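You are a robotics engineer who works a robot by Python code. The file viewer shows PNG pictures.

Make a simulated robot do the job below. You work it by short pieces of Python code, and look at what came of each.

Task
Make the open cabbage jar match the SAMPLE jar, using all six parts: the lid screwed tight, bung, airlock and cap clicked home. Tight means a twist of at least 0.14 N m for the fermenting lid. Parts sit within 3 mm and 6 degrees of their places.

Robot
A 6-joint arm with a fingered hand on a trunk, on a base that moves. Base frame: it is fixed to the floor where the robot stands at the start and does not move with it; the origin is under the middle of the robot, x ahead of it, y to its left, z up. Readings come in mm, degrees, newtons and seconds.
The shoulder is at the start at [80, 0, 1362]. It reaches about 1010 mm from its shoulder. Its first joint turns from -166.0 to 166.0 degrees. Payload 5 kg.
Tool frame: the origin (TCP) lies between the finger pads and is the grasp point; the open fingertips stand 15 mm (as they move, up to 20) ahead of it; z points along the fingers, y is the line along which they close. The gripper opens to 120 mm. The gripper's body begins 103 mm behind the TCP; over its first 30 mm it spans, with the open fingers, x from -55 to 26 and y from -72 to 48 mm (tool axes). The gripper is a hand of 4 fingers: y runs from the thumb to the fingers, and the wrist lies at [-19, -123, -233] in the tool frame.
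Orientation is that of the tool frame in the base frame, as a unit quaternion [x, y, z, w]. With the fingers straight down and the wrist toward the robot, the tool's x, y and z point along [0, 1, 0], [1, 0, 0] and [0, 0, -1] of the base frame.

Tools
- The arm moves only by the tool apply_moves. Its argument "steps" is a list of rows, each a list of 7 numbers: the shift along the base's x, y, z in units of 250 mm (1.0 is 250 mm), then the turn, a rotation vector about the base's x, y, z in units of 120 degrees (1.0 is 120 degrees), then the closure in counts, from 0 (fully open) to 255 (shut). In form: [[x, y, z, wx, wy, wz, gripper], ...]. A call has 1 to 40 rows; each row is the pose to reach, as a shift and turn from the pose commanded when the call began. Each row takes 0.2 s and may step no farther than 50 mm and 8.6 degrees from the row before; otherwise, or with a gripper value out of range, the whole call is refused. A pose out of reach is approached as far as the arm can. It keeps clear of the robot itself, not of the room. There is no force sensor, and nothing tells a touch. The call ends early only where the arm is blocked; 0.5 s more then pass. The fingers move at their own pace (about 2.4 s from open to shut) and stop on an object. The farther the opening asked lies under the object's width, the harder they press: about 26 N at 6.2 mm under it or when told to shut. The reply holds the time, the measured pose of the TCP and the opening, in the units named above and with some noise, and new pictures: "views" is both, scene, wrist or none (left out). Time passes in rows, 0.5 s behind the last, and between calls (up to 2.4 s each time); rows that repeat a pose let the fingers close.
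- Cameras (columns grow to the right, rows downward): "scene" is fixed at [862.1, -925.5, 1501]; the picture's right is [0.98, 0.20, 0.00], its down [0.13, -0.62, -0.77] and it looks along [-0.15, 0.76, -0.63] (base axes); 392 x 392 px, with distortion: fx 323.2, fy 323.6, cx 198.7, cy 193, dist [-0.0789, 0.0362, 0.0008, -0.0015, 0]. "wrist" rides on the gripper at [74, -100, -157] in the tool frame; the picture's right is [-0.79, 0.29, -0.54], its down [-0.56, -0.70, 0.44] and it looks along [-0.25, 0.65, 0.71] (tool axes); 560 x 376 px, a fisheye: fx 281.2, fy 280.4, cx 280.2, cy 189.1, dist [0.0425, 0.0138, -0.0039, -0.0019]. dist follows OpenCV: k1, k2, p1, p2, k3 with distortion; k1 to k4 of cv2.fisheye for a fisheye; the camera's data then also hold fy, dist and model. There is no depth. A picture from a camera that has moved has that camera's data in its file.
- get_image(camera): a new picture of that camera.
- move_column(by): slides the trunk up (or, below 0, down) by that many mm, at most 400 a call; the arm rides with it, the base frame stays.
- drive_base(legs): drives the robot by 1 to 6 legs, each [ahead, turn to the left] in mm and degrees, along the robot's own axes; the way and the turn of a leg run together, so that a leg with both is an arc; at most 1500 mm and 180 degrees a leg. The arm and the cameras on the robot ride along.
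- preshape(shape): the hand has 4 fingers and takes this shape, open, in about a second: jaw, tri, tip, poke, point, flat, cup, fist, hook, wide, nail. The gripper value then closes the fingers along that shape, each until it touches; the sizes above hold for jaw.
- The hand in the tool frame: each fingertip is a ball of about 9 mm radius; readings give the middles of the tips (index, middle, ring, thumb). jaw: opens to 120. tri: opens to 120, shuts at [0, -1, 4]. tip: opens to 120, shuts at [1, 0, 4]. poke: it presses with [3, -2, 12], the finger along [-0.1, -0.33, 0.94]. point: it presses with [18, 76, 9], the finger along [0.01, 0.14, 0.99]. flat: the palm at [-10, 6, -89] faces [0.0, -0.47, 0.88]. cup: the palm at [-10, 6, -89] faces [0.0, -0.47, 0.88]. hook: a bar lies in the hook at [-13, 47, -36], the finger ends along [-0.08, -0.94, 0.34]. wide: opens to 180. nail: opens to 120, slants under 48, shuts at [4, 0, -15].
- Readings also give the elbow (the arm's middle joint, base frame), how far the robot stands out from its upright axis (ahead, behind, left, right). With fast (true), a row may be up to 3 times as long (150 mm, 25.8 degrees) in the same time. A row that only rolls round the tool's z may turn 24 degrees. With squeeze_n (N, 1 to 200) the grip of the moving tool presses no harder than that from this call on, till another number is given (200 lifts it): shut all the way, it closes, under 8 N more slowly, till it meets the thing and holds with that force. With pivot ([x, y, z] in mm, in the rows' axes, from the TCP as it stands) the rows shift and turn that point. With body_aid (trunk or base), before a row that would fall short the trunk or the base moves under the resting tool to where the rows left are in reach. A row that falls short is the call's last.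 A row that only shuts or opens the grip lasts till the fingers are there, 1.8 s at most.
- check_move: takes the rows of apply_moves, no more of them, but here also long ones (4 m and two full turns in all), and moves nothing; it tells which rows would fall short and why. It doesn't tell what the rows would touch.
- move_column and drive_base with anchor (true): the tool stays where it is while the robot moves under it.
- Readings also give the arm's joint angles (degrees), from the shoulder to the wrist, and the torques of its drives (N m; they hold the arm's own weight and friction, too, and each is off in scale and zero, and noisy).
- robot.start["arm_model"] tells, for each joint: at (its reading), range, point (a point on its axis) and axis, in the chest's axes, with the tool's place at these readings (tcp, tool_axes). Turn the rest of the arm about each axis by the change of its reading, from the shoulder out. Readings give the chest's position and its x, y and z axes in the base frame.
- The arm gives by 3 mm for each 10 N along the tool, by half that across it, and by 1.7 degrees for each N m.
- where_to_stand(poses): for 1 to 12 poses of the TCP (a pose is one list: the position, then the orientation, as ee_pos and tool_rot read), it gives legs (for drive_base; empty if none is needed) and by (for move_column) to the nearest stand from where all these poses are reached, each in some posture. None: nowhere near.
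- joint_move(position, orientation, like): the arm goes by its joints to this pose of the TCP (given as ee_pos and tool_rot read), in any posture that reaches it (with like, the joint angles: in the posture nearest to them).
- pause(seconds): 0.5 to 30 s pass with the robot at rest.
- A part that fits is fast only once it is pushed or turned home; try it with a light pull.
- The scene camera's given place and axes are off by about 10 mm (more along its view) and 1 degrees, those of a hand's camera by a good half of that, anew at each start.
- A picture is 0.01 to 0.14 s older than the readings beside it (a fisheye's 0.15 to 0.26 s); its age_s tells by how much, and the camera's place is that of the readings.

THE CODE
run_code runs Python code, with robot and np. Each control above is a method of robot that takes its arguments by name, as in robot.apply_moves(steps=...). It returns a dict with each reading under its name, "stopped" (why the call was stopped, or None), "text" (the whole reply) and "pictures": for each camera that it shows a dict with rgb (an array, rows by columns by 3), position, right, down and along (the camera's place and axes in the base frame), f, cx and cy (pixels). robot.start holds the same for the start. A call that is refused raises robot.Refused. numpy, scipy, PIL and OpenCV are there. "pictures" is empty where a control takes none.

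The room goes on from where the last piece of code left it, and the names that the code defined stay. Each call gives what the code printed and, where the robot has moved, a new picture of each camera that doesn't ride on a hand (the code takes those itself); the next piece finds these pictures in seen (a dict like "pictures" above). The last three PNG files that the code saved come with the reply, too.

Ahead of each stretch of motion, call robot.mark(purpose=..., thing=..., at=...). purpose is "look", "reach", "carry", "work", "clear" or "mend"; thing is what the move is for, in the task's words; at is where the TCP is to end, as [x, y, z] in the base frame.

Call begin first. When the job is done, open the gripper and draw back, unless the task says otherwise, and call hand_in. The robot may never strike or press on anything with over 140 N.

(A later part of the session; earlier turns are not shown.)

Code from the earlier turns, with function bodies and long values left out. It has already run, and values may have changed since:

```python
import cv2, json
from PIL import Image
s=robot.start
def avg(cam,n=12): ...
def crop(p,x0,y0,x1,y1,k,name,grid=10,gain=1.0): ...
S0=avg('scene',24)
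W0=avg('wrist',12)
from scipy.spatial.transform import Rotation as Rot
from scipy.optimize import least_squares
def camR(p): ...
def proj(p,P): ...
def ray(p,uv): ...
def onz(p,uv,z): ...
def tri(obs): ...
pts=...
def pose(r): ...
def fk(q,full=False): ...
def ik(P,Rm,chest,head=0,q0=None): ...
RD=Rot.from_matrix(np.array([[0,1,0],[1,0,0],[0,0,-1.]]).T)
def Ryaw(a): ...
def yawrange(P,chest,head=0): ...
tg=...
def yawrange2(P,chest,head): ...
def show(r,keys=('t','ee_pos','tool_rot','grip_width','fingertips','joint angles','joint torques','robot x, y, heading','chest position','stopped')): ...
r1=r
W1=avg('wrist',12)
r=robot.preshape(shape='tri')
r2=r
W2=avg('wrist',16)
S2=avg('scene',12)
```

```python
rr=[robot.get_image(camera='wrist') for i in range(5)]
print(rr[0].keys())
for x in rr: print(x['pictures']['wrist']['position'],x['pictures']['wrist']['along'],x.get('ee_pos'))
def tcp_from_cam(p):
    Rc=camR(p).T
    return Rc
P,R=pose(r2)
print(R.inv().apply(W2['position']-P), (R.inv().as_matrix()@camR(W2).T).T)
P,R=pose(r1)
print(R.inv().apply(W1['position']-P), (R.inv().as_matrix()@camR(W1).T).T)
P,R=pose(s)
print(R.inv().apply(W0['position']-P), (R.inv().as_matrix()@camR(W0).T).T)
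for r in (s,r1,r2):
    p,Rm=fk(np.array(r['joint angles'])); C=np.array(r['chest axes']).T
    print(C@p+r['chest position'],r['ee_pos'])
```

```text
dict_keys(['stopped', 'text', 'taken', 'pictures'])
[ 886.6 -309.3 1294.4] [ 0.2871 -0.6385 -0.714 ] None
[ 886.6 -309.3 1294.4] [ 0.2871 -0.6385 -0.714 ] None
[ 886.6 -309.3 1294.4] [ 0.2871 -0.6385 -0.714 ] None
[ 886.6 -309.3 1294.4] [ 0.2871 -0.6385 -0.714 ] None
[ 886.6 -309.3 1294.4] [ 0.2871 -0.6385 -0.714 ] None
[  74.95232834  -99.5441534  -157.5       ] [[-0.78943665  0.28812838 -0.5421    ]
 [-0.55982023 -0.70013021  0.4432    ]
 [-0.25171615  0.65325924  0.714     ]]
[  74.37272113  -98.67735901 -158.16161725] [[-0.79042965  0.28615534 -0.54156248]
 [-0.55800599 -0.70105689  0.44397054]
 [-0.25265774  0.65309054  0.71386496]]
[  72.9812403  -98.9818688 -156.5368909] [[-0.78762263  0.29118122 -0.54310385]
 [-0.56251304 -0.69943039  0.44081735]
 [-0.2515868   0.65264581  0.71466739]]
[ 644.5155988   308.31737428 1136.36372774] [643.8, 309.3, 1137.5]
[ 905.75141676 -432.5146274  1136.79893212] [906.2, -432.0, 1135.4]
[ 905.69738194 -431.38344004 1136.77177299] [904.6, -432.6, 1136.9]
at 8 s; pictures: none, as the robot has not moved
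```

```python
MH=[]
def logM(r,W):
    P,R=pose(r); MH.append((R.inv().apply(W['position']-P), Rot.from_matrix(R.inv().as_matrix()@camR(W).T)))
for r_,W_ in ((s,W0),(r1,W1),(r2,W2)): logM(r_,W_)
def mount():
    return np.mean([m[0] for m in MH],0), Rot.concatenate([m[1] for m in MH]).mean()
def tcp(W):
    mp,mr=mount(); R=Rot.from_matrix(camR(W).T)*mr.inv(); return W['position']-R.apply(mp),R
def corr(p,d):
    # d: 3 shift (camera axes, mm), 3 rot (camera axes, deg)
    Rc=camR(p).T; q=dict(p); q['position']=p['position']+Rc@d[:3]
    Rn=Rc@Rot.from_rotvec(np.radians(d[3:6])).as_matrix()
    q['right'],q['down'],q['along']=Rn.T; return q
V={'S0':S0,'W0':W0,'W2':W2}
obs=[]
for k,(a,b) in pts.items(): obs+= [('S0',k,a),('W0',k,b)]
obs+=[('W2','float_top',(142.2,358.7)),('W2','cap_top',(177.3,323.5)),('W2','knob_top',(152.0,274.2)),('W2','lid_hole',(230.2,267.7)),
('W2','tray_FR',(120.6,225.4)),('W2','tray_NL',(265.3,357.2)),('W2','rack_FR',(195.8,339.4)),('W2','tray_NR',(247.8,233.0)),('S0','tray_NR',(288.6,354.4))]
# fingertip observations: (view, wristview for pose, tool point, uv)
tipobs=[('S0',W0,s['fingertips'][3],(187.3,51.7)),('S0',W2,r2['fingertips'][3],(249.3,160.3)),('S0',W2,r2['fingertips'][1],(298.2,202.3))]
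names=sorted({o[1] for o in obs})
X0={k:tri([(V[v],uv) for v,n,uv in obs if n==k])[0] for k in names}
def res(x,verbose=False):
    ds,dw=x[:6],x[6:12]; X=dict(zip(names,x[12:].reshape(-1,3)))
    C={k:corr(p,ds if k[0]=='S' else dw) for k,p in V.items()}
    o=[]
    for v,n,uv in obs:
        e=proj(C[v],X[n])[0]-uv; o+=list(e/0.35)
        if verbose: print(v,n,e.round(2))
    for v,W,tp,uv in tipobs:
        P,R=tcp(W); e=proj(C[v],P+R.apply(tp))[0]-uv; o+=list(e/0.8)
        if verbose: print('tip',e.round(2))
    o+=list(ds/np.array([7,7,12,.7,.7,.7]))+list(dw/np.array([4,4,6,.4,.4,.4]))
    zs=[X[k][2] for k in names if k.startswith('tray')]; o+=list((np.array(zs)-np.mean(zs))/0.3)
    return np.array(o)
o=least_squares(res,np.r_[np.zeros(12),np.concatenate([X0[k] for k in names])])
res(o.x,True); print(o.x[:12].round(2)); DS,DW=o.x[:6],o.x[6:12]
cov=np.linalg.inv(o.jac.T@o.jac); sd=np.sqrt(np.diag(cov)); print(sd[:12].round(2))
XP=dict(zip(names,o.x[12:].reshape(-1,3)))
for i,k in enumerate(names): print(k,XP[k].round(1),sd[12+3*i:15+3*i].round(1))
```

```text
S0 float_top [0.   0.12]
W0 float_top [0.13 0.05]
S0 cap_top [-0.13  0.1 ]
W0 cap_top [ 0.06 -0.28]
S0 knob_top [ 0.15 -0.02]
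W0 knob_top [-0.01  0.04]
S0 lid_hole [-0.01  0.1 ]
W0 lid_hole [ 0.2 -0.1]
S0 bung_hole [-0.01  0.  ]
W0 bung_hole [-0.   -0.01]
S0 tray_FL [-0.2   0.01]
W0 tray_FL [ 0.04 -0.21]
S0 tray_FR [0.25 0.06]
W0 tray_FR [-0.02  0.43]
S0 tray_NL [ 0.3  -0.29]
W0 tray_NL [-0.24  0.44]
S0 rack_FR [-0.4  -0.12]
W0 rack_FR [-0.16 -0.29]
S0 rack_NL [ 0.09 -0.  ]
W0 rack_NL [0.01 0.13]
W2 float_top [-0.08  0.02]
W2 cap_top [-0.01  0.07]
W2 knob_top [0.02 0.07]
W2 lid_hole [-0.09  0.08]
W2 tray_FR [-0.13  0.01]
W2 tray_NL [ 0.26 -0.16]
W2 rack_FR [ 0.06 -0.16]
W2 tray_NR [-0.08 -0.01]
S0 tray_NR [-0.04  0.07]
tip [-0.05  0.03]
tip [-0.06  0.24]
tip [-0.02 -0.24]
[-1.3   1.69  5.29 -0.57  0.2   0.55 -2.54  1.42 -8.11 -0.56 -0.12  0.27]
[3.31 2.61 3.35 0.2  0.26 0.25 2.97 2.42 1.73 0.19 0.17 0.15]
bung_hole [ 787.5 -514.2  849.6] [1.8 2.6 2.9]
cap_top [ 862.4 -407.7  833.6] [1.8 2.7 2.7]
float_top [ 830.9 -335.2  860.9] [1.7 2.7 2.5]
knob_top [ 947.4 -389.7  845.2] [1.9 2.9 2.7]
lid_hole [ 924.4 -522.1  850.7] [1.9 2.8 2.8]
rack_FR [ 829.2 -427.2  836.8] [1.8 2.6 2.7]
rack_NL [ 762.9 -533.7  838. ] [1.9 2.5 2.9]
tray_FL [ 805.7 -302.1  814.6] [1.9 2.9 2.7]
tray_FR [1045.2 -362.1  814.7] [2.3 3.3 2.7]
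tray_NL [ 746.1 -543.6  814.6] [1.8 2.4 2.7]
tray_NR [ 985.6 -603.1  814.7] [2.2 2.9 2.7]
at 8 s; pictures: none, as the robot has not moved
```

```python
ST={'P':tcp(W2)[0],'R':tcp(W2)[1],'g':0}
print(ST['P'],(ST['R']*RD.inv()).as_rotvec(degrees=True))
def G(w): return float(np.clip(255*(1-w/120),0,255))
def yaw_of(R): return np.degrees(np.arctan2(R.as_matrix()[1,1],R.as_matrix()[0,1]))
def rows_from(poses):
    rows=[]
    for P,R,g in poses:
        rows.append([*((np.array(P)-ST['P'])/250),*((R*ST['R'].inv()).as_rotvec(degrees=True)/120),float(g)])
    return [[float(v) for v in x] for x in rows]
LOG=[]
def send(poses,**kw):
    r=robot.apply_moves(steps=rows_from(poses),**kw)
    ST['P'],ST['R'],ST['g']=np.array(poses[-1][0],float),poses[-1][1],poses[-1][2]
    LOG.append(r)
    if r['stopped']: print('STOPPED',r['stopped'])
    return r
def path(way,R1=None,g1=None,vmax=42,wmax=7.5,rnd=25,n=None,gspan=(0,1),rspan=(0,1),start=None):
    # smooth path through way points, corners rounded
    P0,R0,g0=start if start else (ST['P'],ST['R'],ST['g'])
    R1=R0 if R1 is None else R1; g1=g0 if g1 is None else g1
    Wp=np.array([P0]+[np.array(w,float) for w in way]); pts_=[Wp[0]]
    for i in range(1,len(Wp)-1):
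        a,b,c=Wp[i-1:i+2]; la,lc=np.linalg.norm(a-b),np.linalg.norm(c-b)
        rr_=rnd[i-1] if np.ndim(rnd) else rnd
        A=b+(a-b)/la*min(rr_,la/2); C=b+(c-b)/lc*min(rr_,lc/2)
        for t in np.linspace(0,1,12): pts_.append((1-t)**2*A+2*t*(1-t)*b+t*t*C)
    pts_.append(Wp[-1]); pts_=np.array(pts_)
    L=np.r_[0,np.cumsum(np.linalg.norm(np.diff(pts_,axis=0),axis=1)+1e-9)]
    rv=(R1*R0.inv()).as_rotvec(); ang=np.degrees(np.linalg.norm(rv))/(rspan[1]-rspan[0])
    a=0.25
    if n is None: n=int(max(2,np.ceil(max(L[-1]/vmax,ang/wmax)/(1-a))))
    def ease(t):
        v=1/(1-a)
        return v*t*t/(2*a) if t<a else (1-v*(1-t)**2/(2*a) if t>1-a else v*(t-a/2))
    out=[]
    for i in range(1,n+1):
        u=ease(i/n); P=np.array([np.interp(u*L[-1],L,pts_[:,k]) for k in range(3)])
        ur=np.clip((u-rspan[0])/(rspan[1]-rspan[0]),0,1); ug=np.clip((i/n-gspan[0])/(gspan[1]-gspan[0]),0,1)
        out.append((P,Rot.from_rotvec(rv*ur)*R0,g0+(g1-g0)*ug))
    return out
def look(name,r,nw=12,ns=8):
    W=avg('wrist',nw); S=avg('scene',ns); logM(r,W); V['W'+name]=W; V['S'+name]=S; RD_[name]=r
    P,R=tcp(W); print('tcp(cam)',P.round(1),'cmd',ST['P'].round(1),'rot err',(R*ST['R'].inv()).as_rotvec(degrees=True).round(2),'yaw',round(yaw_of(R),1))
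    return W,S
RD_={'0':s,'2':r2}; V['S2']=S2
r=send(path([(947,-390,895)],Ryaw(-10),G(50),gspan=(0,0.8))); show(r)
W3,S3=look('3',r)
crop(W3,0,0,560,376,2,'a.png',grid=40)
crop(S3,220,170,330,300,8,'b.png')
```

```text
[ 904.93769033 -431.66343821 1137.01172206] [ 1.34720784e-02 -3.29378062e-02 -4.47243093e+01]
t 10.0
ee_pos [948.2, -391.5, 895.1]
tool_rot [0.767, 0.642, 0.0, -0.001]
grip_width 43.2
fingertips [[10.5, 29.3, 4.0], [-11.5, 30.8, 2.7], [-33.6, -7.5, -68.3], [1.5, -24.3, 1.4]]
joint angles [-30.6, 25.8, 0.0, 69.6, 3.0, -58.8, -4.7]
joint torques [0.5, 24.72, -0.98, 7.43, 0.1, 0.93, -0.19]
robot x, y, heading [229.1, -195.0, -44.8]
chest position [230.7, -197.2, 1484.4]
stopped None
tcp(cam) [ 947.7 -390.2  895.3] cmd [ 947. -390.  895.] rot err [ 0.14  0.09 -0.22] yaw -10.2
at 10 s; pictures: scene, a.png, b.png
```

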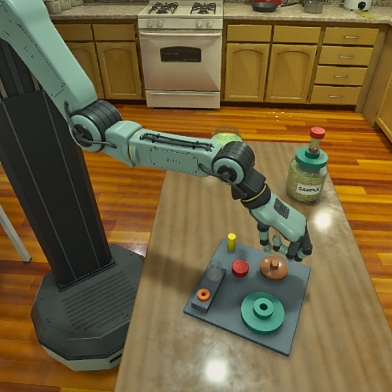

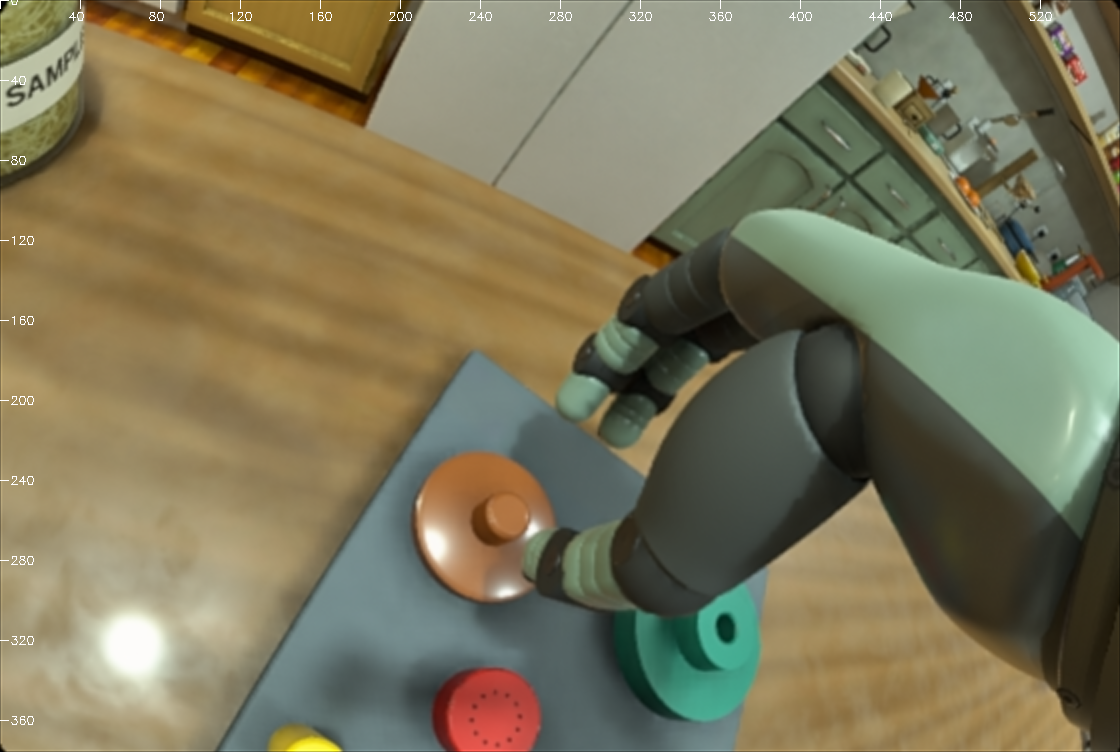

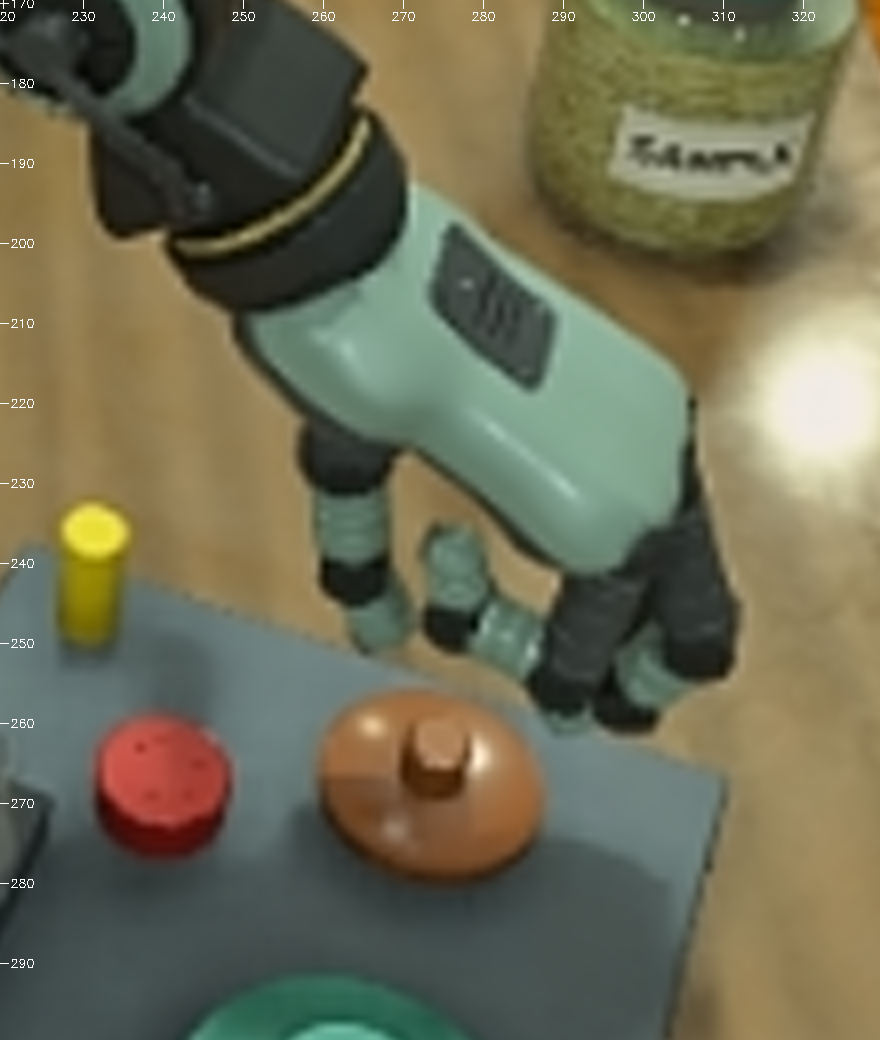

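```python
crop(W3,195,125,385,376,4.5,'a.png')
crop(S3,255,220,320,285,16,'b.png',grid=5)
crop(W3,200,220,290,310,11,'c.png',grid=5)
```

```text
at 10 s; pictures: a.png, b.png, c.png
```

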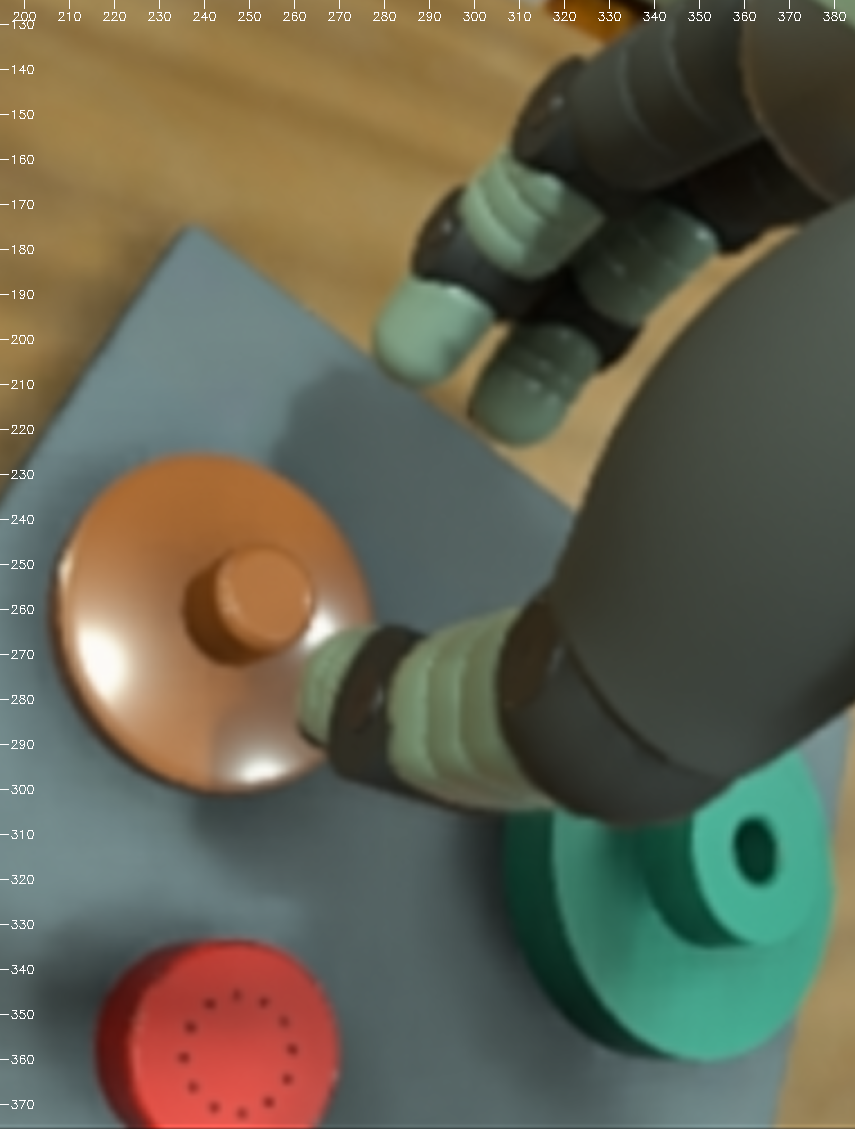

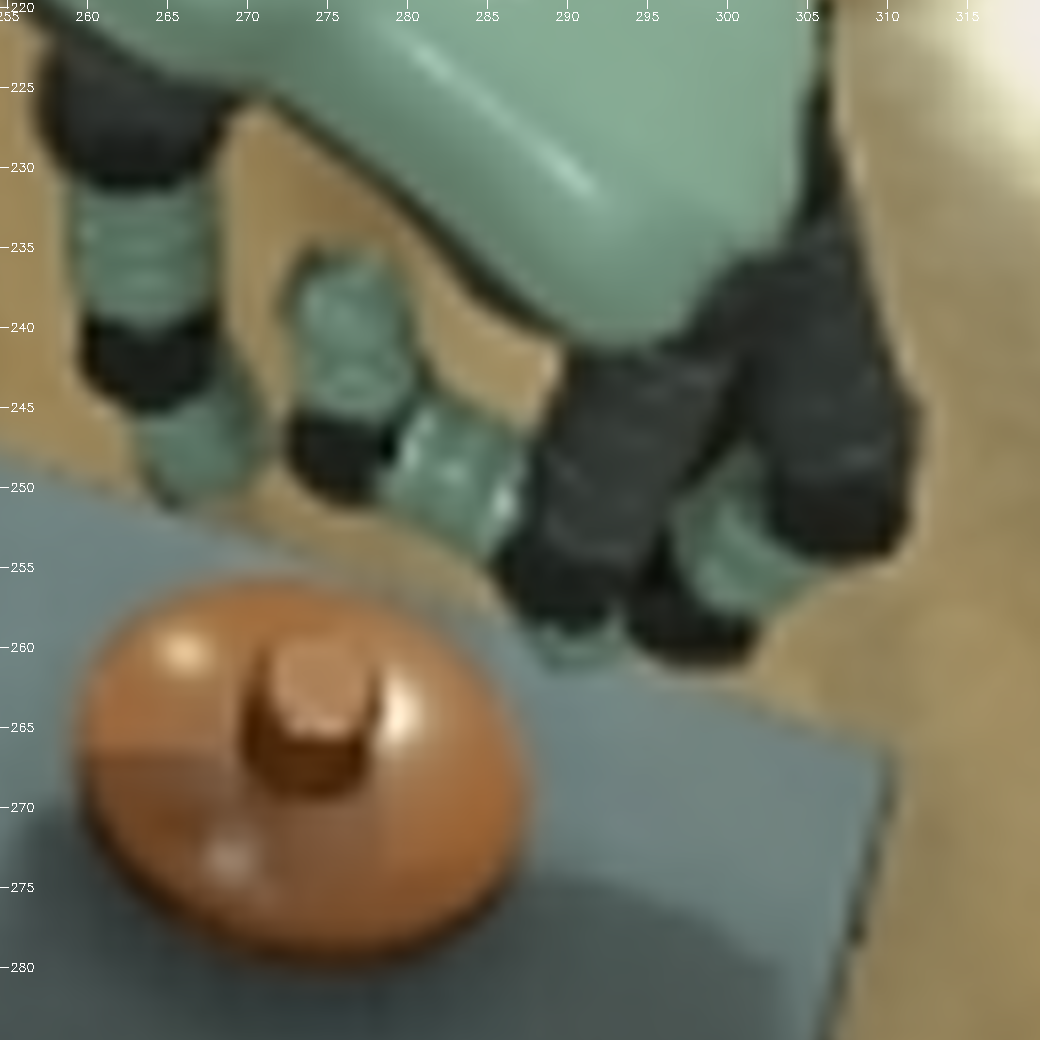

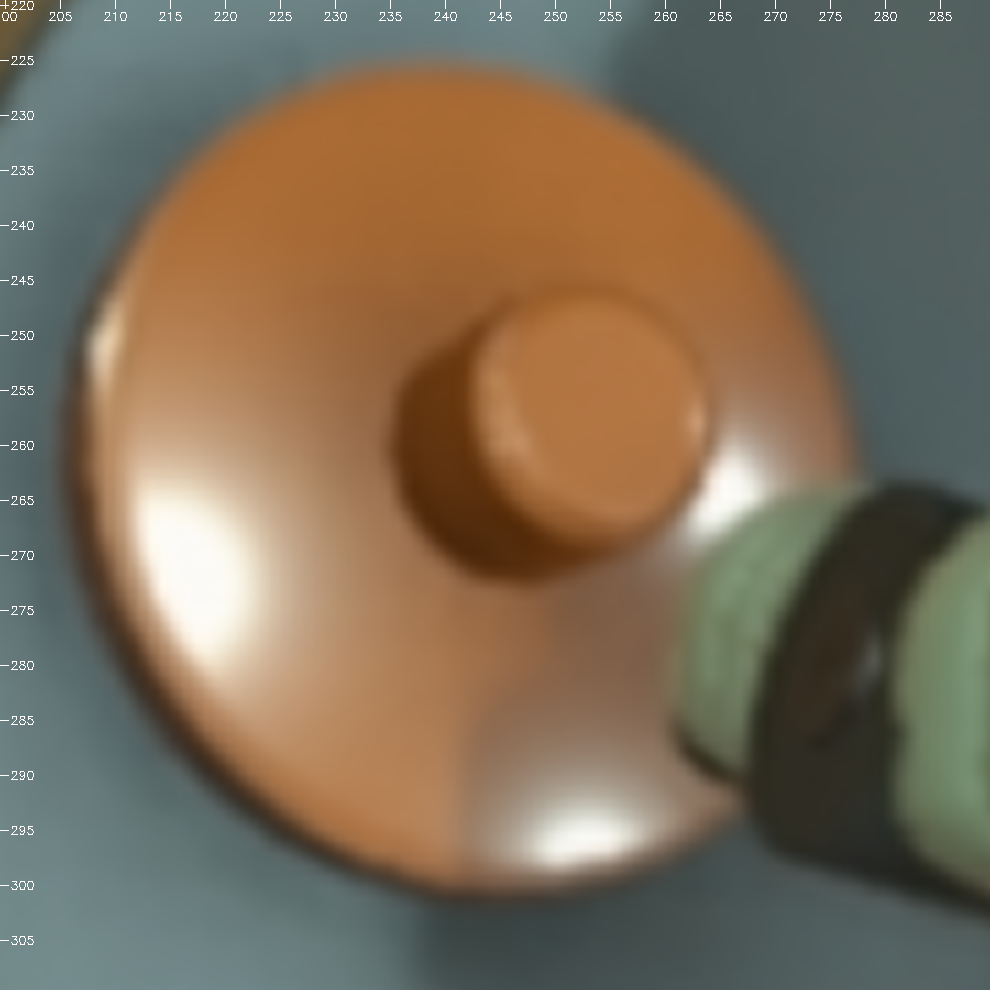

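```python
from scipy.ndimage import map_coordinates, gaussian_filter1d
PAR={}; PRI={}
def setp(**kw):
    for k,v in kw.items():
        if isinstance(v,tuple): PAR[k]=float(v[0]); PRI[k]=(float(v[0]),float(v[1]))
        else: PAR[k]=float(v)
for i in range(6):
    PAR[f'ds{i}']=DS[i]; PRI[f'ds{i}']=(0,[7,7,12,.7,.7,.7][i]); PAR[f'dw{i}']=DW[i]; PRI[f'dw{i}']=(0,[4,4,6,.4,.4,.4][i])
def val(p,e):
    return eval(e,{'np':np},p) if isinstance(e,str) else e
def cam(v,p=None):
    p=PAR if p is None else p
    k='ds' if v[0]=='S' else 'dw'
    return corr(V[v],np.array([p[k+str(i)] for i in range(6)]))
def curve(E,p,t):
    if E['k']=='c':
        x,y,z,r=[val(p,e) for e in E['a']]
        Q=np.stack([x+r*np.cos(t),y+r*np.sin(t),z+0*t],1)
        if E.get('tool'):
            Pt,Rt=TP[E['tool']]; 
            if E.get('tilt'):
                tx,ty,zc=[val(p,e) for e in E['tilt']]; c0=np.array([x,y,zc]); Q=Rot.from_rotvec(np.radians([tx,ty,0])).apply(Q-c0)+c0
            Q=Pt+Rt.apply(Q)
        return Q
    A=np.array([val(p,e) for e in E['a'][:3]]); B=np.array([val(p,e) for e in E['a'][3:]])
    return A+(B-A)*t[:,None]
TP={}
def circ(v,a,side=None,m=None,w=0.3,**kw): return dict(k='c',v=v,a=a,side=side,m=m,w=w,**kw)
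def line(v,a,m=None,w=0.4,**kw): return dict(k='l',v=v,a=a,side=None,m=m,w=w,**kw)
def measure(E,rng=2.0,minmag=4):
    C=cam(E['v']); im=V[E['v']]['rgb']
    t=np.linspace(0,2*np.pi,200,endpoint=False) if E['k']=='c' else np.linspace(.06,.94,200)
    uv=proj(C,curve(E,PAR,t)); L=np.linalg.norm(np.diff(uv,axis=0),axis=1).sum()
    n=int(np.clip(L/2,12,50))
    t=np.linspace(0,2*np.pi,n,endpoint=False) if E['k']=='c' else np.linspace(.06,.94,n)
    Q=curve(E,PAR,t); uv=proj(C,Q); tg_=proj(C,curve(E,PAR,t+1e-3))-uv; tg_/=np.linalg.norm(tg_,axis=1)[:,None]; nr=np.c_[tg_[:,1],-tg_[:,0]]
    ok=(uv[:,0]>3)&(uv[:,1]>3)&(uv[:,0]<im.shape[1]-4)&(uv[:,1]<im.shape[0]-4)
    if E['side']:
        c=Q.mean(0); d=(C['position']-c)[:2]; d/=np.linalg.norm(d); rad=(Q-c)[:,:2]; cs=rad@d/np.linalg.norm(rad,axis=1)
        ok&= cs>0.15 if E['side']=='near' else cs<0.1
    if E['m']: ok&=np.array([bool(E['m'](*u)) for u in uv])
    ss=np.arange(-rng-1,rng+1.01,0.125); out=[]
    for i in np.where(ok)[0]:
        xs=uv[i,0]+ss*nr[i,0]; ys=uv[i,1]+ss*nr[i,1]
        pr=np.stack([np.mean([map_coordinates(im[...,c],[ys+o_*tg_[i,1],xs+o_*tg_[i,0]],order=1) for o_ in (-.6,0,.6)],0) for c in range(3)],1)
        g=np.linalg.norm(gaussian_filter1d(pr,3.5,axis=0,order=1,mode='nearest'),axis=1)*8
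        gi=g[8:-8]; j=np.argmax(gi)
        if j==0 or j==len(gi)-1 or gi[j]<minmag: continue
        d=0.5*(gi[j-1]-gi[j+1])/(gi[j-1]-2*gi[j]+gi[j+1]-1e-9)
        out.append((t[i],*(uv[i]+nr[i]*(ss[8+j]+d*0.125)),*nr[i]))
    E['meas']=np.array(out).reshape(-1,5)
def fit(EE,PO=(),free=None,it=3,rng=(3,2,1.5),verbose=True,extra=None):
    free=list(PAR) if free is None else free
    def rs(x,parts=False):
        p=dict(PAR); p.update(zip(free,x)); C={}; o=[]
        for E in EE:
            if E['v'] not in C: C[E['v']]=cam(E['v'],p)
            M=E['meas']
            if len(M)==0: o.append(np.zeros(0)); continue
            o.append(((proj(C[E['v']],curve(E,p,M[:,0]))-M[:,1:3])*M[:,3:5]).sum(1)/E['w'])
        for v,a,uv,w,tool in PO:
            if v not in C: C[v]=cam(v,p)
            Q=np.array([val(p,e) for e in a],float)
            if tool: Q=TP[tool][0]+TP[tool][1].apply(Q)
            o.append((proj(C[v],Q)[0]-uv)/w)
        if parts: return o
        o.append(np.array([(p[k]-PRI[k][0])/PRI[k][1] for k in free if k in PRI]))
        o.append(np.array([(p[k]-PAR[k])/30 for k in free]))
        if extra: o.append(np.array(extra(p)))
        return np.concatenate(o)
    for i in range(it):
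        for E in EE:
            if not E.get('fixed'): measure(E,rng[min(i,len(rng)-1)],E.get('minmag',4))
        o=least_squares(rs,[PAR[k] for k in free],loss='soft_l1',f_scale=1.0,x_scale='jac',max_nfev=25)
        PAR.update(zip(free,o.x))
    sd=np.sqrt(np.diag(np.linalg.pinv(o.jac.T@o.jac)))
    if verbose:
        pp=rs(o.x,True)
        if verbose>1:
            for E,e in zip(EE,pp): print(E['v'],E['a'],len(e),'mean %.2f rms %.2f'%(np.mean(e)*E['w'],np.std(e)*E['w']) if len(e) else '')
        for q,e in zip(PO,pp[len(EE):]): print(q[0],q[2],(e*q[3]).round(2),end='; ')
        print(); print(', '.join(f'{k}={PAR[k]:.2f}±{e:.2f}' for k,e in zip(free,sd)))
def draw(v,EE,box,k,name,gain=1.0,grid=10,meas=True):
    o=crop(V[v],*box,k,None,grid=grid,gain=gain); C=cam(v)
    f=lambda uv:((uv-box[:2]+0.5)*k-0.5)
    for E in EE:
        if E['v']!=v: continue
        t=np.linspace(0,2*np.pi,120) if E['k']=='c' else np.linspace(0,1,60)
        for u in f(proj(C,curve(E,PAR,t))): cv2.circle(o,(int(round(u[0])),int(round(u[1]))),1,(0,0,255),-1)
        if meas and 'meas' in E:
            for u in f(E['meas'][:,1:3]): cv2.circle(o,(int(round(u[0])),int(round(u[1]))),2,(255,0,255),-1)
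    Image.fromarray(o).save(name)
for k in ('0','2','3'): TP[k]=tcp(V['W'+k])
# point stage
setp(zt=814.7,wx=947.4,wy=-389.7,wzk=845.2,lx=924.4,ly=-522.1,lzb=850.7,cx=862.4,cy=-407.7,cz=833.6,fx=830.9,fy=-335.2,fz=860.9,bx=787.5,by=-514.2,bz=849.6,
     t1x=805.7,t1y=-302.1,t2x=1045.2,t2y=-362.1,t3x=985.6,t3y=-603.1,t4x=746.1,t4y=-543.6,r1x=829.2,r1y=-427.2,r2x=762.9,r2y=-533.7,rz=837.4)
NM={'float_top':('fx','fy','fz'),'cap_top':('cx','cy','cz'),'knob_top':('wx','wy','wzk'),'lid_hole':('lx','ly','lzb'),'bung_hole':('bx','by','bz'),
'tray_FL':('t1x','t1y','zt'),'tray_FR':('t2x','t2y','zt'),'tray_NR':('t3x','t3y','zt'),'tray_NL':('t4x','t4y','zt'),'rack_FR':('r1x','r1y','rz'),'rack_NL':('r2x','r2y','rz')}
obs+=[('W3','knob_top',(253.5,257.2)),('W3','lid_hole',(362.7,313.7)),('W3','cap_top',(247.7,358.8)),('W3','tray_FR',(237.3,174.3))]
PO=[(v,NM[n],uv,0.35,None) for v,n,uv in obs]
ft3=RD_['3']['fingertips']
TIPS=[('S0',s['fingertips'][3],(187.3,51.7),0.8,'0'),('S0',r2['fingertips'][3],(249.3,160.3),0.8,'2'),('S0',r2['fingertips'][1],(298.2,202.3),0.8,'2'),('S0',ft3[3],(267.2,247.4),0.8,'3'),
('W3',ft3[0],(288.7,199.0),1.5,'3'),('W3',ft3[1],(310,212.8),1.5,'3')]
fit([],PO+TIPS,it=1)
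```

```text
S0 (231.5, 235.8) [-0.05  0.21]; W0 (426.7, 322.8) [0.22 0.  ]; S0 (240.0, 265.8) [-0.07  0.13]; W0 (431.3, 321.7) [ 0.03 -0.38]; S0 (274.5, 262.3) [-0.    0.02]; W0 (432.3, 294.3) [-0.1   0.06]; S0 (263.3, 306.3) [-0.24  0.15]; W0 (452.0, 313.2) [ 0.09 -0.02]; S0 (203.1, 293.8) [-0.  0.]; W0 (450.4, 351.3) [ 0. -0.]; S0 (223.2, 237.3) [-0.2   0.07]; W0 (406.7, 330.3) [-0.04 -0.21]; S0 (310.5, 266.5) [0.2  0.04]; W0 (420.5, 267.0) [0.12 0.49]; S0 (182.8, 310.5) [ 0.46 -0.16]; W0 (444.5, 365.8) [-0.26  0.47]; S0 (226.3, 269.5) [-0.38 -0.23]; W0 (435, 333.2) [ 0.03 -0.35]; S0 (190.8, 302.2) [0.13 0.07]; W0 (449.5, 360) [-0.22  0.21]; W2 (142.2, 358.7) [-0.12  0.03]; W2 (177.3, 323.5) [-0.19  0.  ]; W2 (152.0, 274.2) [-0.01  0.13]; W2 (230.2, 267.7) [-0.13  0.24]; W2 (120.6, 225.4) [ 0.27 -0.06]; W2 (265.3, 357.2) [ 0.25 -0.04]; W2 (195.8, 339.4) [ 0.08 -0.1 ]; W2 (247.8, 233.0) [ 0.06 -0.09]; S0 (288.6, 354.4) [-0.05 -0.07]; W3 (253.5, 257.2) [ 0.05 -0.08]; W3 (362.7, 313.7) [ 0.07 -0.2 ]; W3 (247.7, 358.8) [0.05 0.09]; W3 (237.3, 174.3) [-0.28 -0.06]; S0 (187.3, 51.7) [ 0.14 -0.17]; S0 (249.3, 160.3) [-0.03  0.06]; S0 (298.2, 202.3) [ 0.33 -0.37]; S0 (267.2, 247.4) [ 1.65 -0.8 ]; W3 (288.7, 199.0) [-1.19  2.79]; W3 (310, 212.8) [0.03 1.54]; 
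ds0=2.01±3.07, dw0=-5.04±0.82, ds1=1.54±2.69, dw1=5.13±1.50, ds2=7.96±2.75, dw2=-7.01±1.08, ds3=-0.58±0.20, dw3=-0.53±0.09, ds4=-0.10±0.22, dw4=-0.17±0.08, ds5=0.79±0.19, dw5=0.19±0.11, zt=811.93±1.62, wx=945.09±1.25, wy=-387.76±1.01, wzk=842.03±1.59, lx=922.16±1.14, ly=-519.97±1.20, lzb=847.37±1.57, cx=860.45±0.92, cy=-405.57±0.94, cz=830.81±1.70, fx=828.75±1.00, fy=-333.45±0.96, fz=858.41±1.78, bx=785.57±1.19, by=-511.94±1.30, bz=847.05±1.94, t1x=803.32±1.39, t1y=-300.06±1.40, t2x=1042.60±1.64, t2y=-360.72±1.16, t3x=983.69±1.39, t3y=-600.90±1.46, t4x=744.33±1.07, t4y=-541.51±1.14, r1x=827.15±1.07, r1y=-425.11±1.02, r2x=760.88±1.28, r2y=-531.11±1.37, rz=834.75±1.78
at 10 s; pictures: none, as the robot has not moved
```

```python
setp(wr=36,wz=818,wrk=10,wzb=826,lr=46,lz=830,lrb=21,lrh=8,cr=20,fr=10.5,br=14,brh=4.5)
EE=[]
nothumb2=lambda u,v: not(u>241 and v>290)
def nothumb3(u,v): return not(u>258 and 259<v<310) 
EE+=[circ('S0',('wx','wy','wz','wr'),side='far'),circ('W2',('wx','wy','wz','wr'),side='far'),circ('W3',('wx','wy','wz','wr'),side='far',m=nothumb3),circ('W0',('wx','wy','wz','wr'),side='far',m=lambda u,v:abs(v-294.5)>5)]
EE+=[circ('S0',('wx','wy','wzb','wrk'),side='near',w=.5),circ('W2',('wx','wy','wzb','wrk'),side='near',w=.5),circ('W3',('wx','wy','wzb','wrk'),side='near',w=.5)]
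for v in ('S0','W0','W2','W3'):
    m={'W2':nothumb2,'W3':nothumb3}.get(v)
    EE+=[circ(v,('lx','ly','lz','lr'),m=m),circ(v,('lx','ly','lzb','lrb'),side='near',m=m),circ(v,('lx','ly','lzb','lrh'),m=m)]
    EE+=[circ(v,('cx','cy','cz','cr'),m=(lambda u,v:u>430.5) if v=='W0' else None)]
    if v!='W3': EE+=[circ(v,('fx','fy','fz','fr'))]
EE+=[circ('S0',('bx','by','bz','br')),circ('W0',('bx','by','bz','br')),circ('S0',('bx','by','bz','brh')),circ('W2',('bx','by','bz','br'),m=lambda u,v:v>349 and u>249)]
PO2=[q[:3]+(0.5,None) for q in PO]
TIPS2=[q[:3]+(q[3]*1.5,q[4]) for q in TIPS]
fit(EE,PO2+TIPS2,verbose=2,rng=(2,1.5,1.5))
draw('W3',EE,(195,215,385,376),6,'a.png'); draw('S0',EE,(175,220,320,365),8,'b.png'); draw('W2',EE,(110,215,280,376),7,'c.png')
```

```text
S0 ('wx', 'wy', 'wz', 'wr') 19 mean 0.01 rms 0.35
W2 ('wx', 'wy', 'wz', 'wr') 26 mean -0.14 rms 0.33
W3 ('wx', 'wy', 'wz', 'wr') 16 mean 0.06 rms 0.12
W0 ('wx', 'wy', 'wz', 'wr') 9 mean -0.24 rms 0.16
S0 ('wx', 'wy', 'wzb', 'wrk') 6 mean 0.01 rms 0.15
W2 ('wx', 'wy', 'wzb', 'wrk') 7 mean 0.09 rms 0.18
W3 ('wx', 'wy', 'wzb', 'wrk') 15 mean -0.04 rms 0.25
S0 ('lx', 'ly', 'lz', 'lr') 50 mean -0.01 rms 0.11
S0 ('lx', 'ly', 'lzb', 'lrb') 13 mean -0.00 rms 0.10
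S0 ('lx', 'ly', 'lzb', 'lrh') 12 mean 0.17 rms 0.12
S0 ('cx', 'cy', 'cz', 'cr') 23 mean -0.25 rms 0.29
S0 ('fx', 'fy', 'fz', 'fr') 12 mean -0.04 rms 0.14
W0 ('lx', 'ly', 'lz', 'lr') 30 mean -0.00 rms 0.30
W0 ('lx', 'ly', 'lzb', 'lrb') 6 mean -0.10 rms 0.25
W0 ('lx', 'ly', 'lzb', 'lrh') 8 mean 0.14 rms 0.28
W0 ('cx', 'cy', 'cz', 'cr') 8 mean -0.05 rms 0.19
W0 ('fx', 'fy', 'fz', 'fr') 12 mean 0.02 rms 0.10
W2 ('lx', 'ly', 'lz', 'lr') 49 mean -0.01 rms 0.14
W2 ('lx', 'ly', 'lzb', 'lrb') 16 mean 0.01 rms 0.23
W2 ('lx', 'ly', 'lzb', 'lrh') 13 mean -0.08 rms 0.15
W2 ('cx', 'cy', 'cz', 'cr') 40 mean -0.07 rms 0.31
W2 ('fx', 'fy', 'fz', 'fr') 23 mean 0.01 rms 0.14
W3 ('lx', 'ly', 'lz', 'lr') 26 mean 0.04 rms 0.23
W3 ('lx', 'ly', 'lzb', 'lrb') 14 mean -0.01 rms 0.19
W3 ('lx', 'ly', 'lzb', 'lrh') 13 mean -0.15 rms 0.32
W3 ('cx', 'cy', 'cz', 'cr') 34 mean 0.07 rms 0.28
S0 ('bx', 'by', 'bz', 'br') 17 mean -0.00 rms 0.13
W0 ('bx', 'by', 'bz', 'br') 12 mean -0.09 rms 0.43
S0 ('bx', 'by', 'bz', 'brh') 12 mean -0.00 rms 0.13
W2 ('bx', 'by', 'bz', 'br') 6 mean 0.01 rms 0.16
S0 (231.5, 235.8) [-0.19  0.13]; W0 (426.7, 322.8) [0.31 0.02]; S0 (240.0, 265.8) [-0.02 -0.01]; W0 (431.3, 321.7) [ 0.06 -0.57]; S0 (274.5, 262.3) [-0.05  0.11]; W0 (432.3, 294.3) [-0.08 -0.17]; S0 (263.3, 306.3) [-0.16  0.02]; W0 (452.0, 313.2) [ 0.15 -0.17]; S0 (203.1, 293.8) [ 0.04 -0.24]; W0 (450.4, 351.3) [0.1  0.04]; S0 (223.2, 237.3) [-0.32  0.15]; W0 (406.7, 330.3) [-0.13 -0.33]; S0 (310.5, 266.5) [-0.22  0.29]; W0 (420.5, 267.0) [0.11 0.28]; S0 (182.8, 310.5) [ 0.49 -0.27]; W0 (444.5, 365.8) [-0.36  0.49]; S0 (226.3, 269.5) [-0.39 -0.28]; W0 (435, 333.2) [-0.02 -0.41]; S0 (190.8, 302.2) [0.17 0.07]; W0 (449.5, 360) [-0.22  0.27]; W2 (142.2, 358.7) [0.09 0.23]; W2 (177.3, 323.5) [-0.28 -0.15]; W2 (152.0, 274.2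) [-0.07 -0.11]; W2 (230.2, 267.7) [-0.06  0.1 ]; W2 (120.6, 225.4) [ 0.31 -0.23]; W2 (265.3, 357.2) [ 0.37 -0.07]; W2 (195.8, 339.4) [ 0.12 -0.12]; W2 (247.8, 233.0) [ 0.15 -0.27]; S0 (288.6, 354.4) [-0.16 -0.18]; W3 (253.5, 257.2) [-0.12 -0.45]; W3 (362.7, 313.7) [-0.04 -0.37]; W3 (247.7, 358.8) [-0.21 -0.31]; W3 (237.3, 174.3) [-0.35 -0.15]; S0 (187.3, 51.7) [ 0.36 -0.41]; S0 (249.3, 160.3) [0.96 0.54]; S0 (298.2, 202.3) [1.31 0.32]; S0 (267.2, 247.4) [ 1.58 -0.67]; W3 (288.7, 199.0) [-0.19  3.19]; W3 (310, 212.8) [1.01 1.94]; 
ds0=-4.07±2.65, dw0=-5.59±0.96, ds1=-0.06±2.60, dw1=4.52±1.08, ds2=6.49±1.96, dw2=-6.85±1.03, ds3=-0.70±0.17, dw3=-0.60±0.07, ds4=0.27±0.17, dw4=-0.24±0.04, ds5=0.52±0.16, dw5=0.14±0.09, zt=810.78±1.66, wx=945.72±0.63, wy=-387.02±0.86, wzk=841.18±1.67, lx=922.61±0.56, ly=-519.43±0.96, lzb=846.72±1.48, cx=860.87±0.47, cy=-404.77±0.78, cz=830.21±1.51, fx=828.52±0.48, fy=-332.87±0.70, fz=857.97±1.49, bx=785.34±0.52, by=-511.64±0.83, bz=846.66±1.55, t1x=803.54±1.44, t1y=-299.60±1.76, t2x=1043.25±1.05, t2y=-360.01±1.11, t3x=984.34±1.06, t3y=-600.64±1.43, t4x=744.20±0.99, t4y=-541.40±1.26, r1x=827.25±0.87, r1y=-424.56±1.09, r2x=760.72±1.20, r2y=-531.28±1.54, rz=833.82±1.85, wr=35.32±0.19, wz=823.90±1.52, wrk=10.98±0.32, wzb=826.04±1.71, lr=48.65±0.10, lz=830.22±1.49, lrb=21.74±0.14, lrh=8.06±0.11, cr=21.08±0.07, fr=10.86±0.09, br=13.93±0.17, brh=4.81±0.24
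at 10 s; pictures: a.png, b.png, c.png
```

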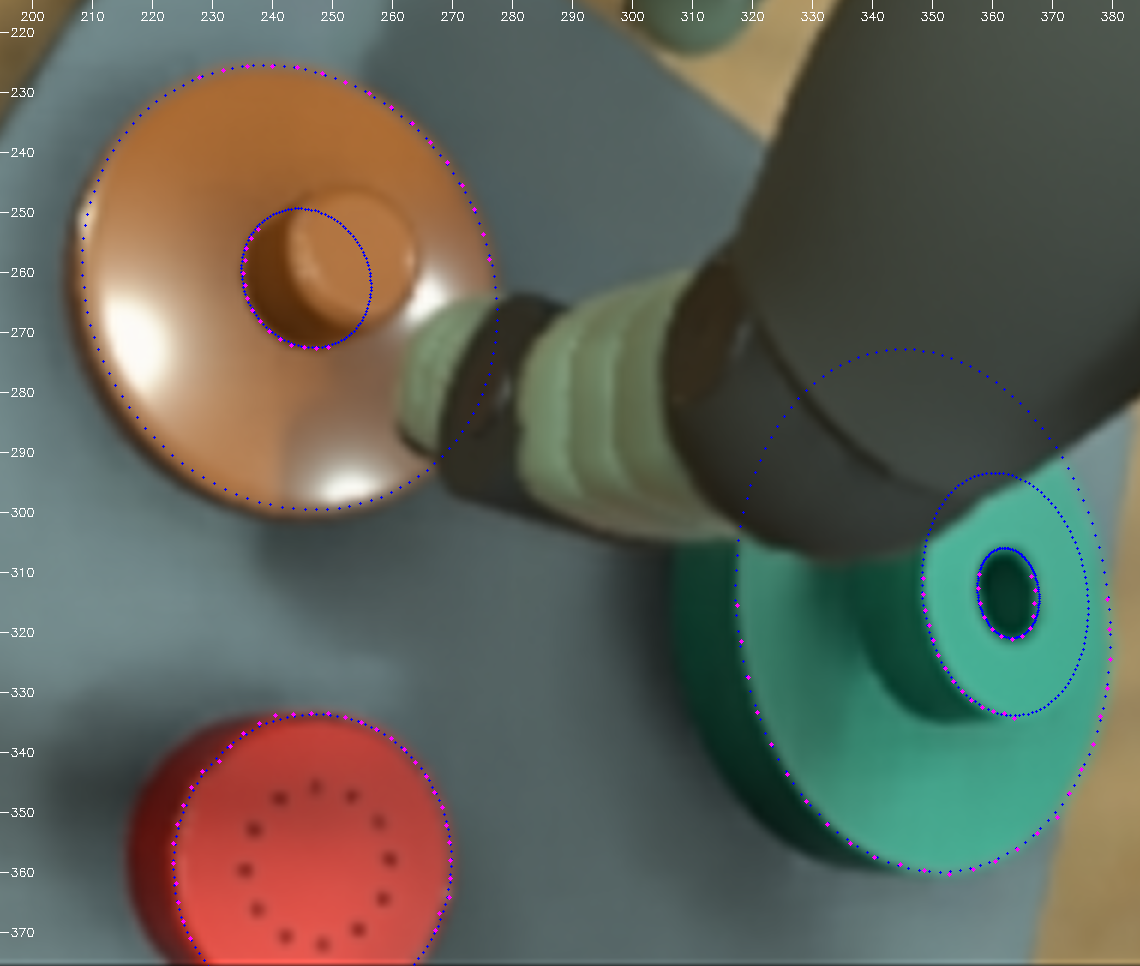

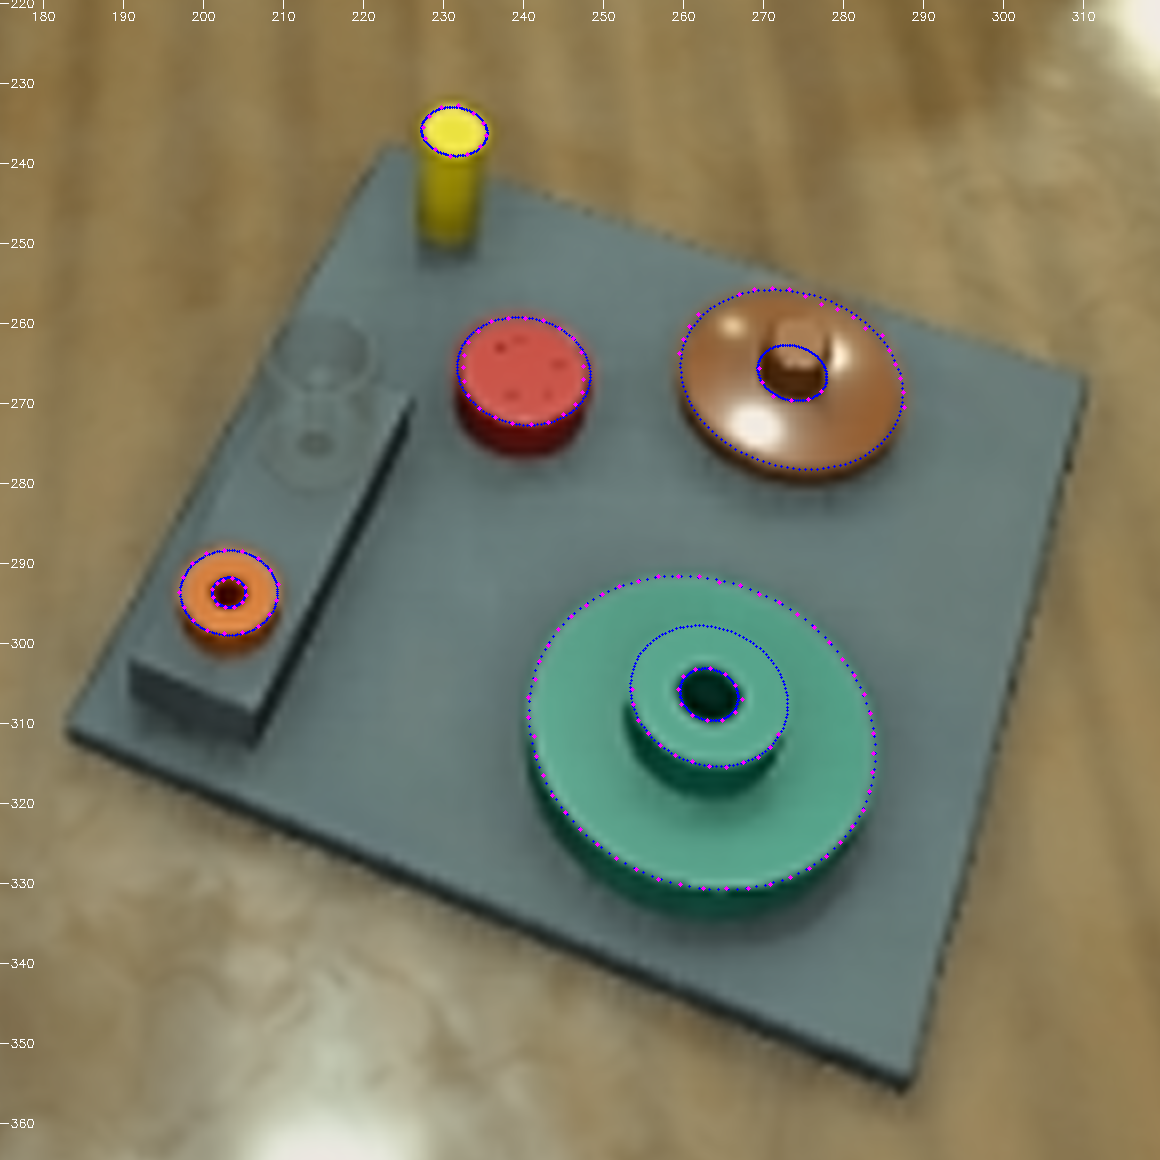

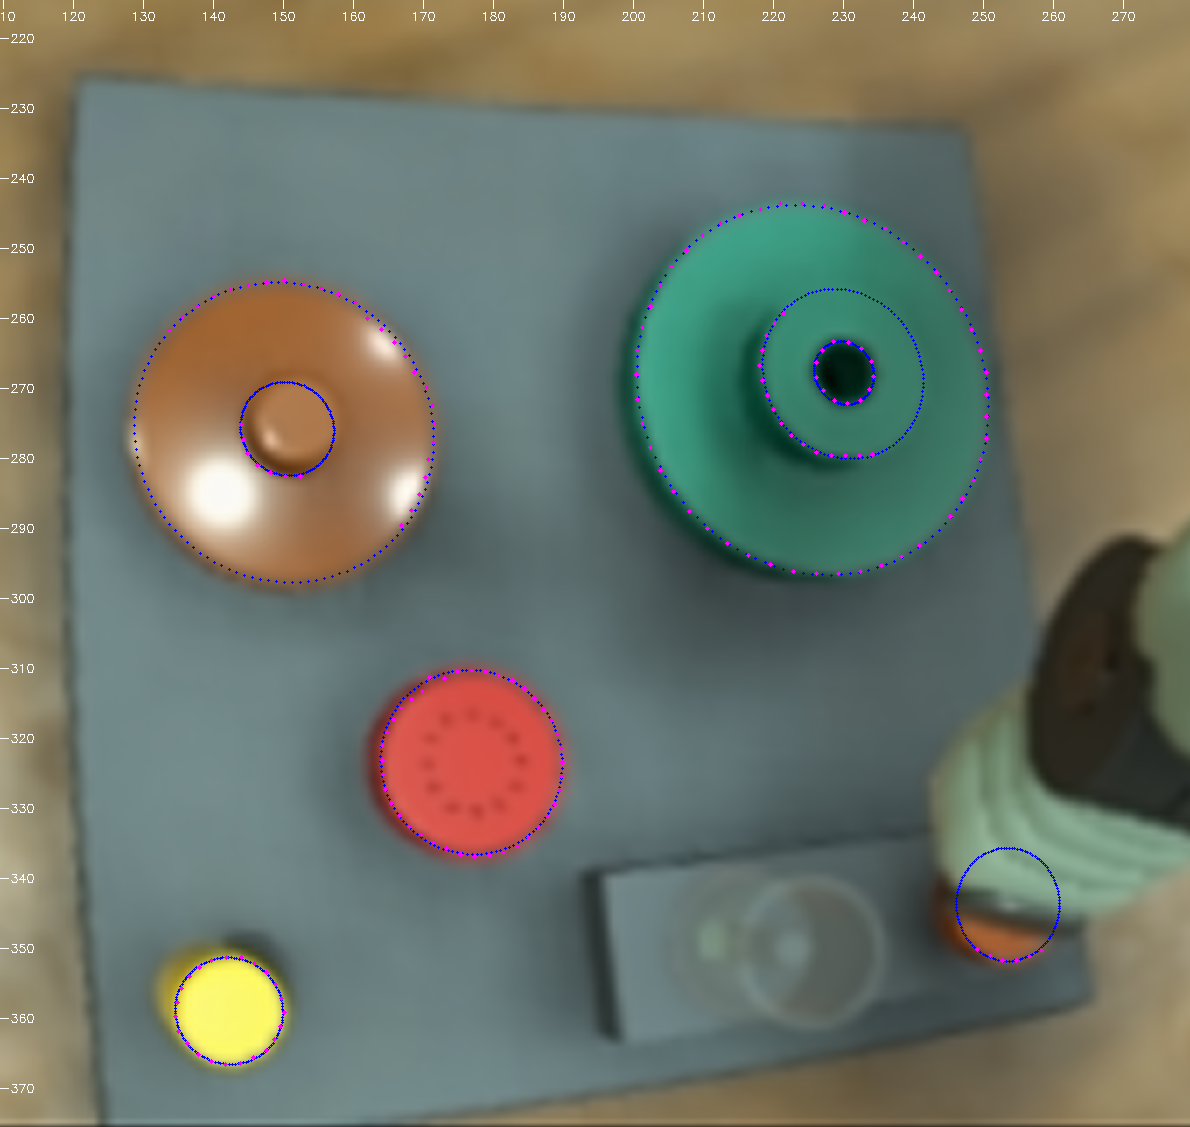

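```python
C=cam('S0')
print('thumb pred W3',proj(cam('W3'),TP['3'][0]+TP['3'][1].apply(np.array(ft3))))
print('pred W2',proj(cam('W2'),TP['2'][0]+TP['2'][1].apply(np.array(r2['fingertips']))))
print(onz(C,(224.8,171.7),805),onz(C,(305,201),805))
setp(jx=772,jy=72,jzc=905,jrc=55,jrb=55,jzr=947,jrr=43,ztab=805)
setp(sx=1050,sy=-40,szl=950,szb=967,szc=1045,szcab=905)
EJ=[circ('S0',('jx','jy','jzc','jrc'),m=lambda u,v:v>134.5),circ('S0',('jx','jy','ztab','jrb'),side='near'),circ('S0',('jx','jy','jzr','jrr'),m=lambda u,v:v<130,w=.4),
    circ('W0',('jx','jy','jzc','jrc'),m=lambda u,v:u>330 and v>303+(355-u)*0.3)]
print(onz(C,(226.3,140.8),905),onz(C,(311.3,155.2),950),onz(C,(317.7,130),1045))
draw('S0',EJ,(195,115,260,185),14,'a.png')
draw('W0',EJ,(270,255,380,335),9,'b.png')
crop(W2,235,140,340,360,5,'c.png')
```

```text
thumb pred W3 [[288.51086491 202.19385413]
 [311.01223598 214.74204804]
 [397.17640349 238.20690242]
 [279.62455451 265.19765772]]
pred W2 [[300.29594517 168.73273123]
 [318.48786631 182.45669794]
 [390.35235019 242.41518773]
 [257.97638697 329.19931173]]
[767.24060877  21.65037155 805.        ] [1045.33272462  -88.43156367  805.        ]
[761.70792744  69.51229074 905.        ] [1038.26849965  -39.65257047  950.        ] [1035.58783604  -53.46768245 1045.        ]
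at 10 s; pictures: a.png, b.png, c.png
```

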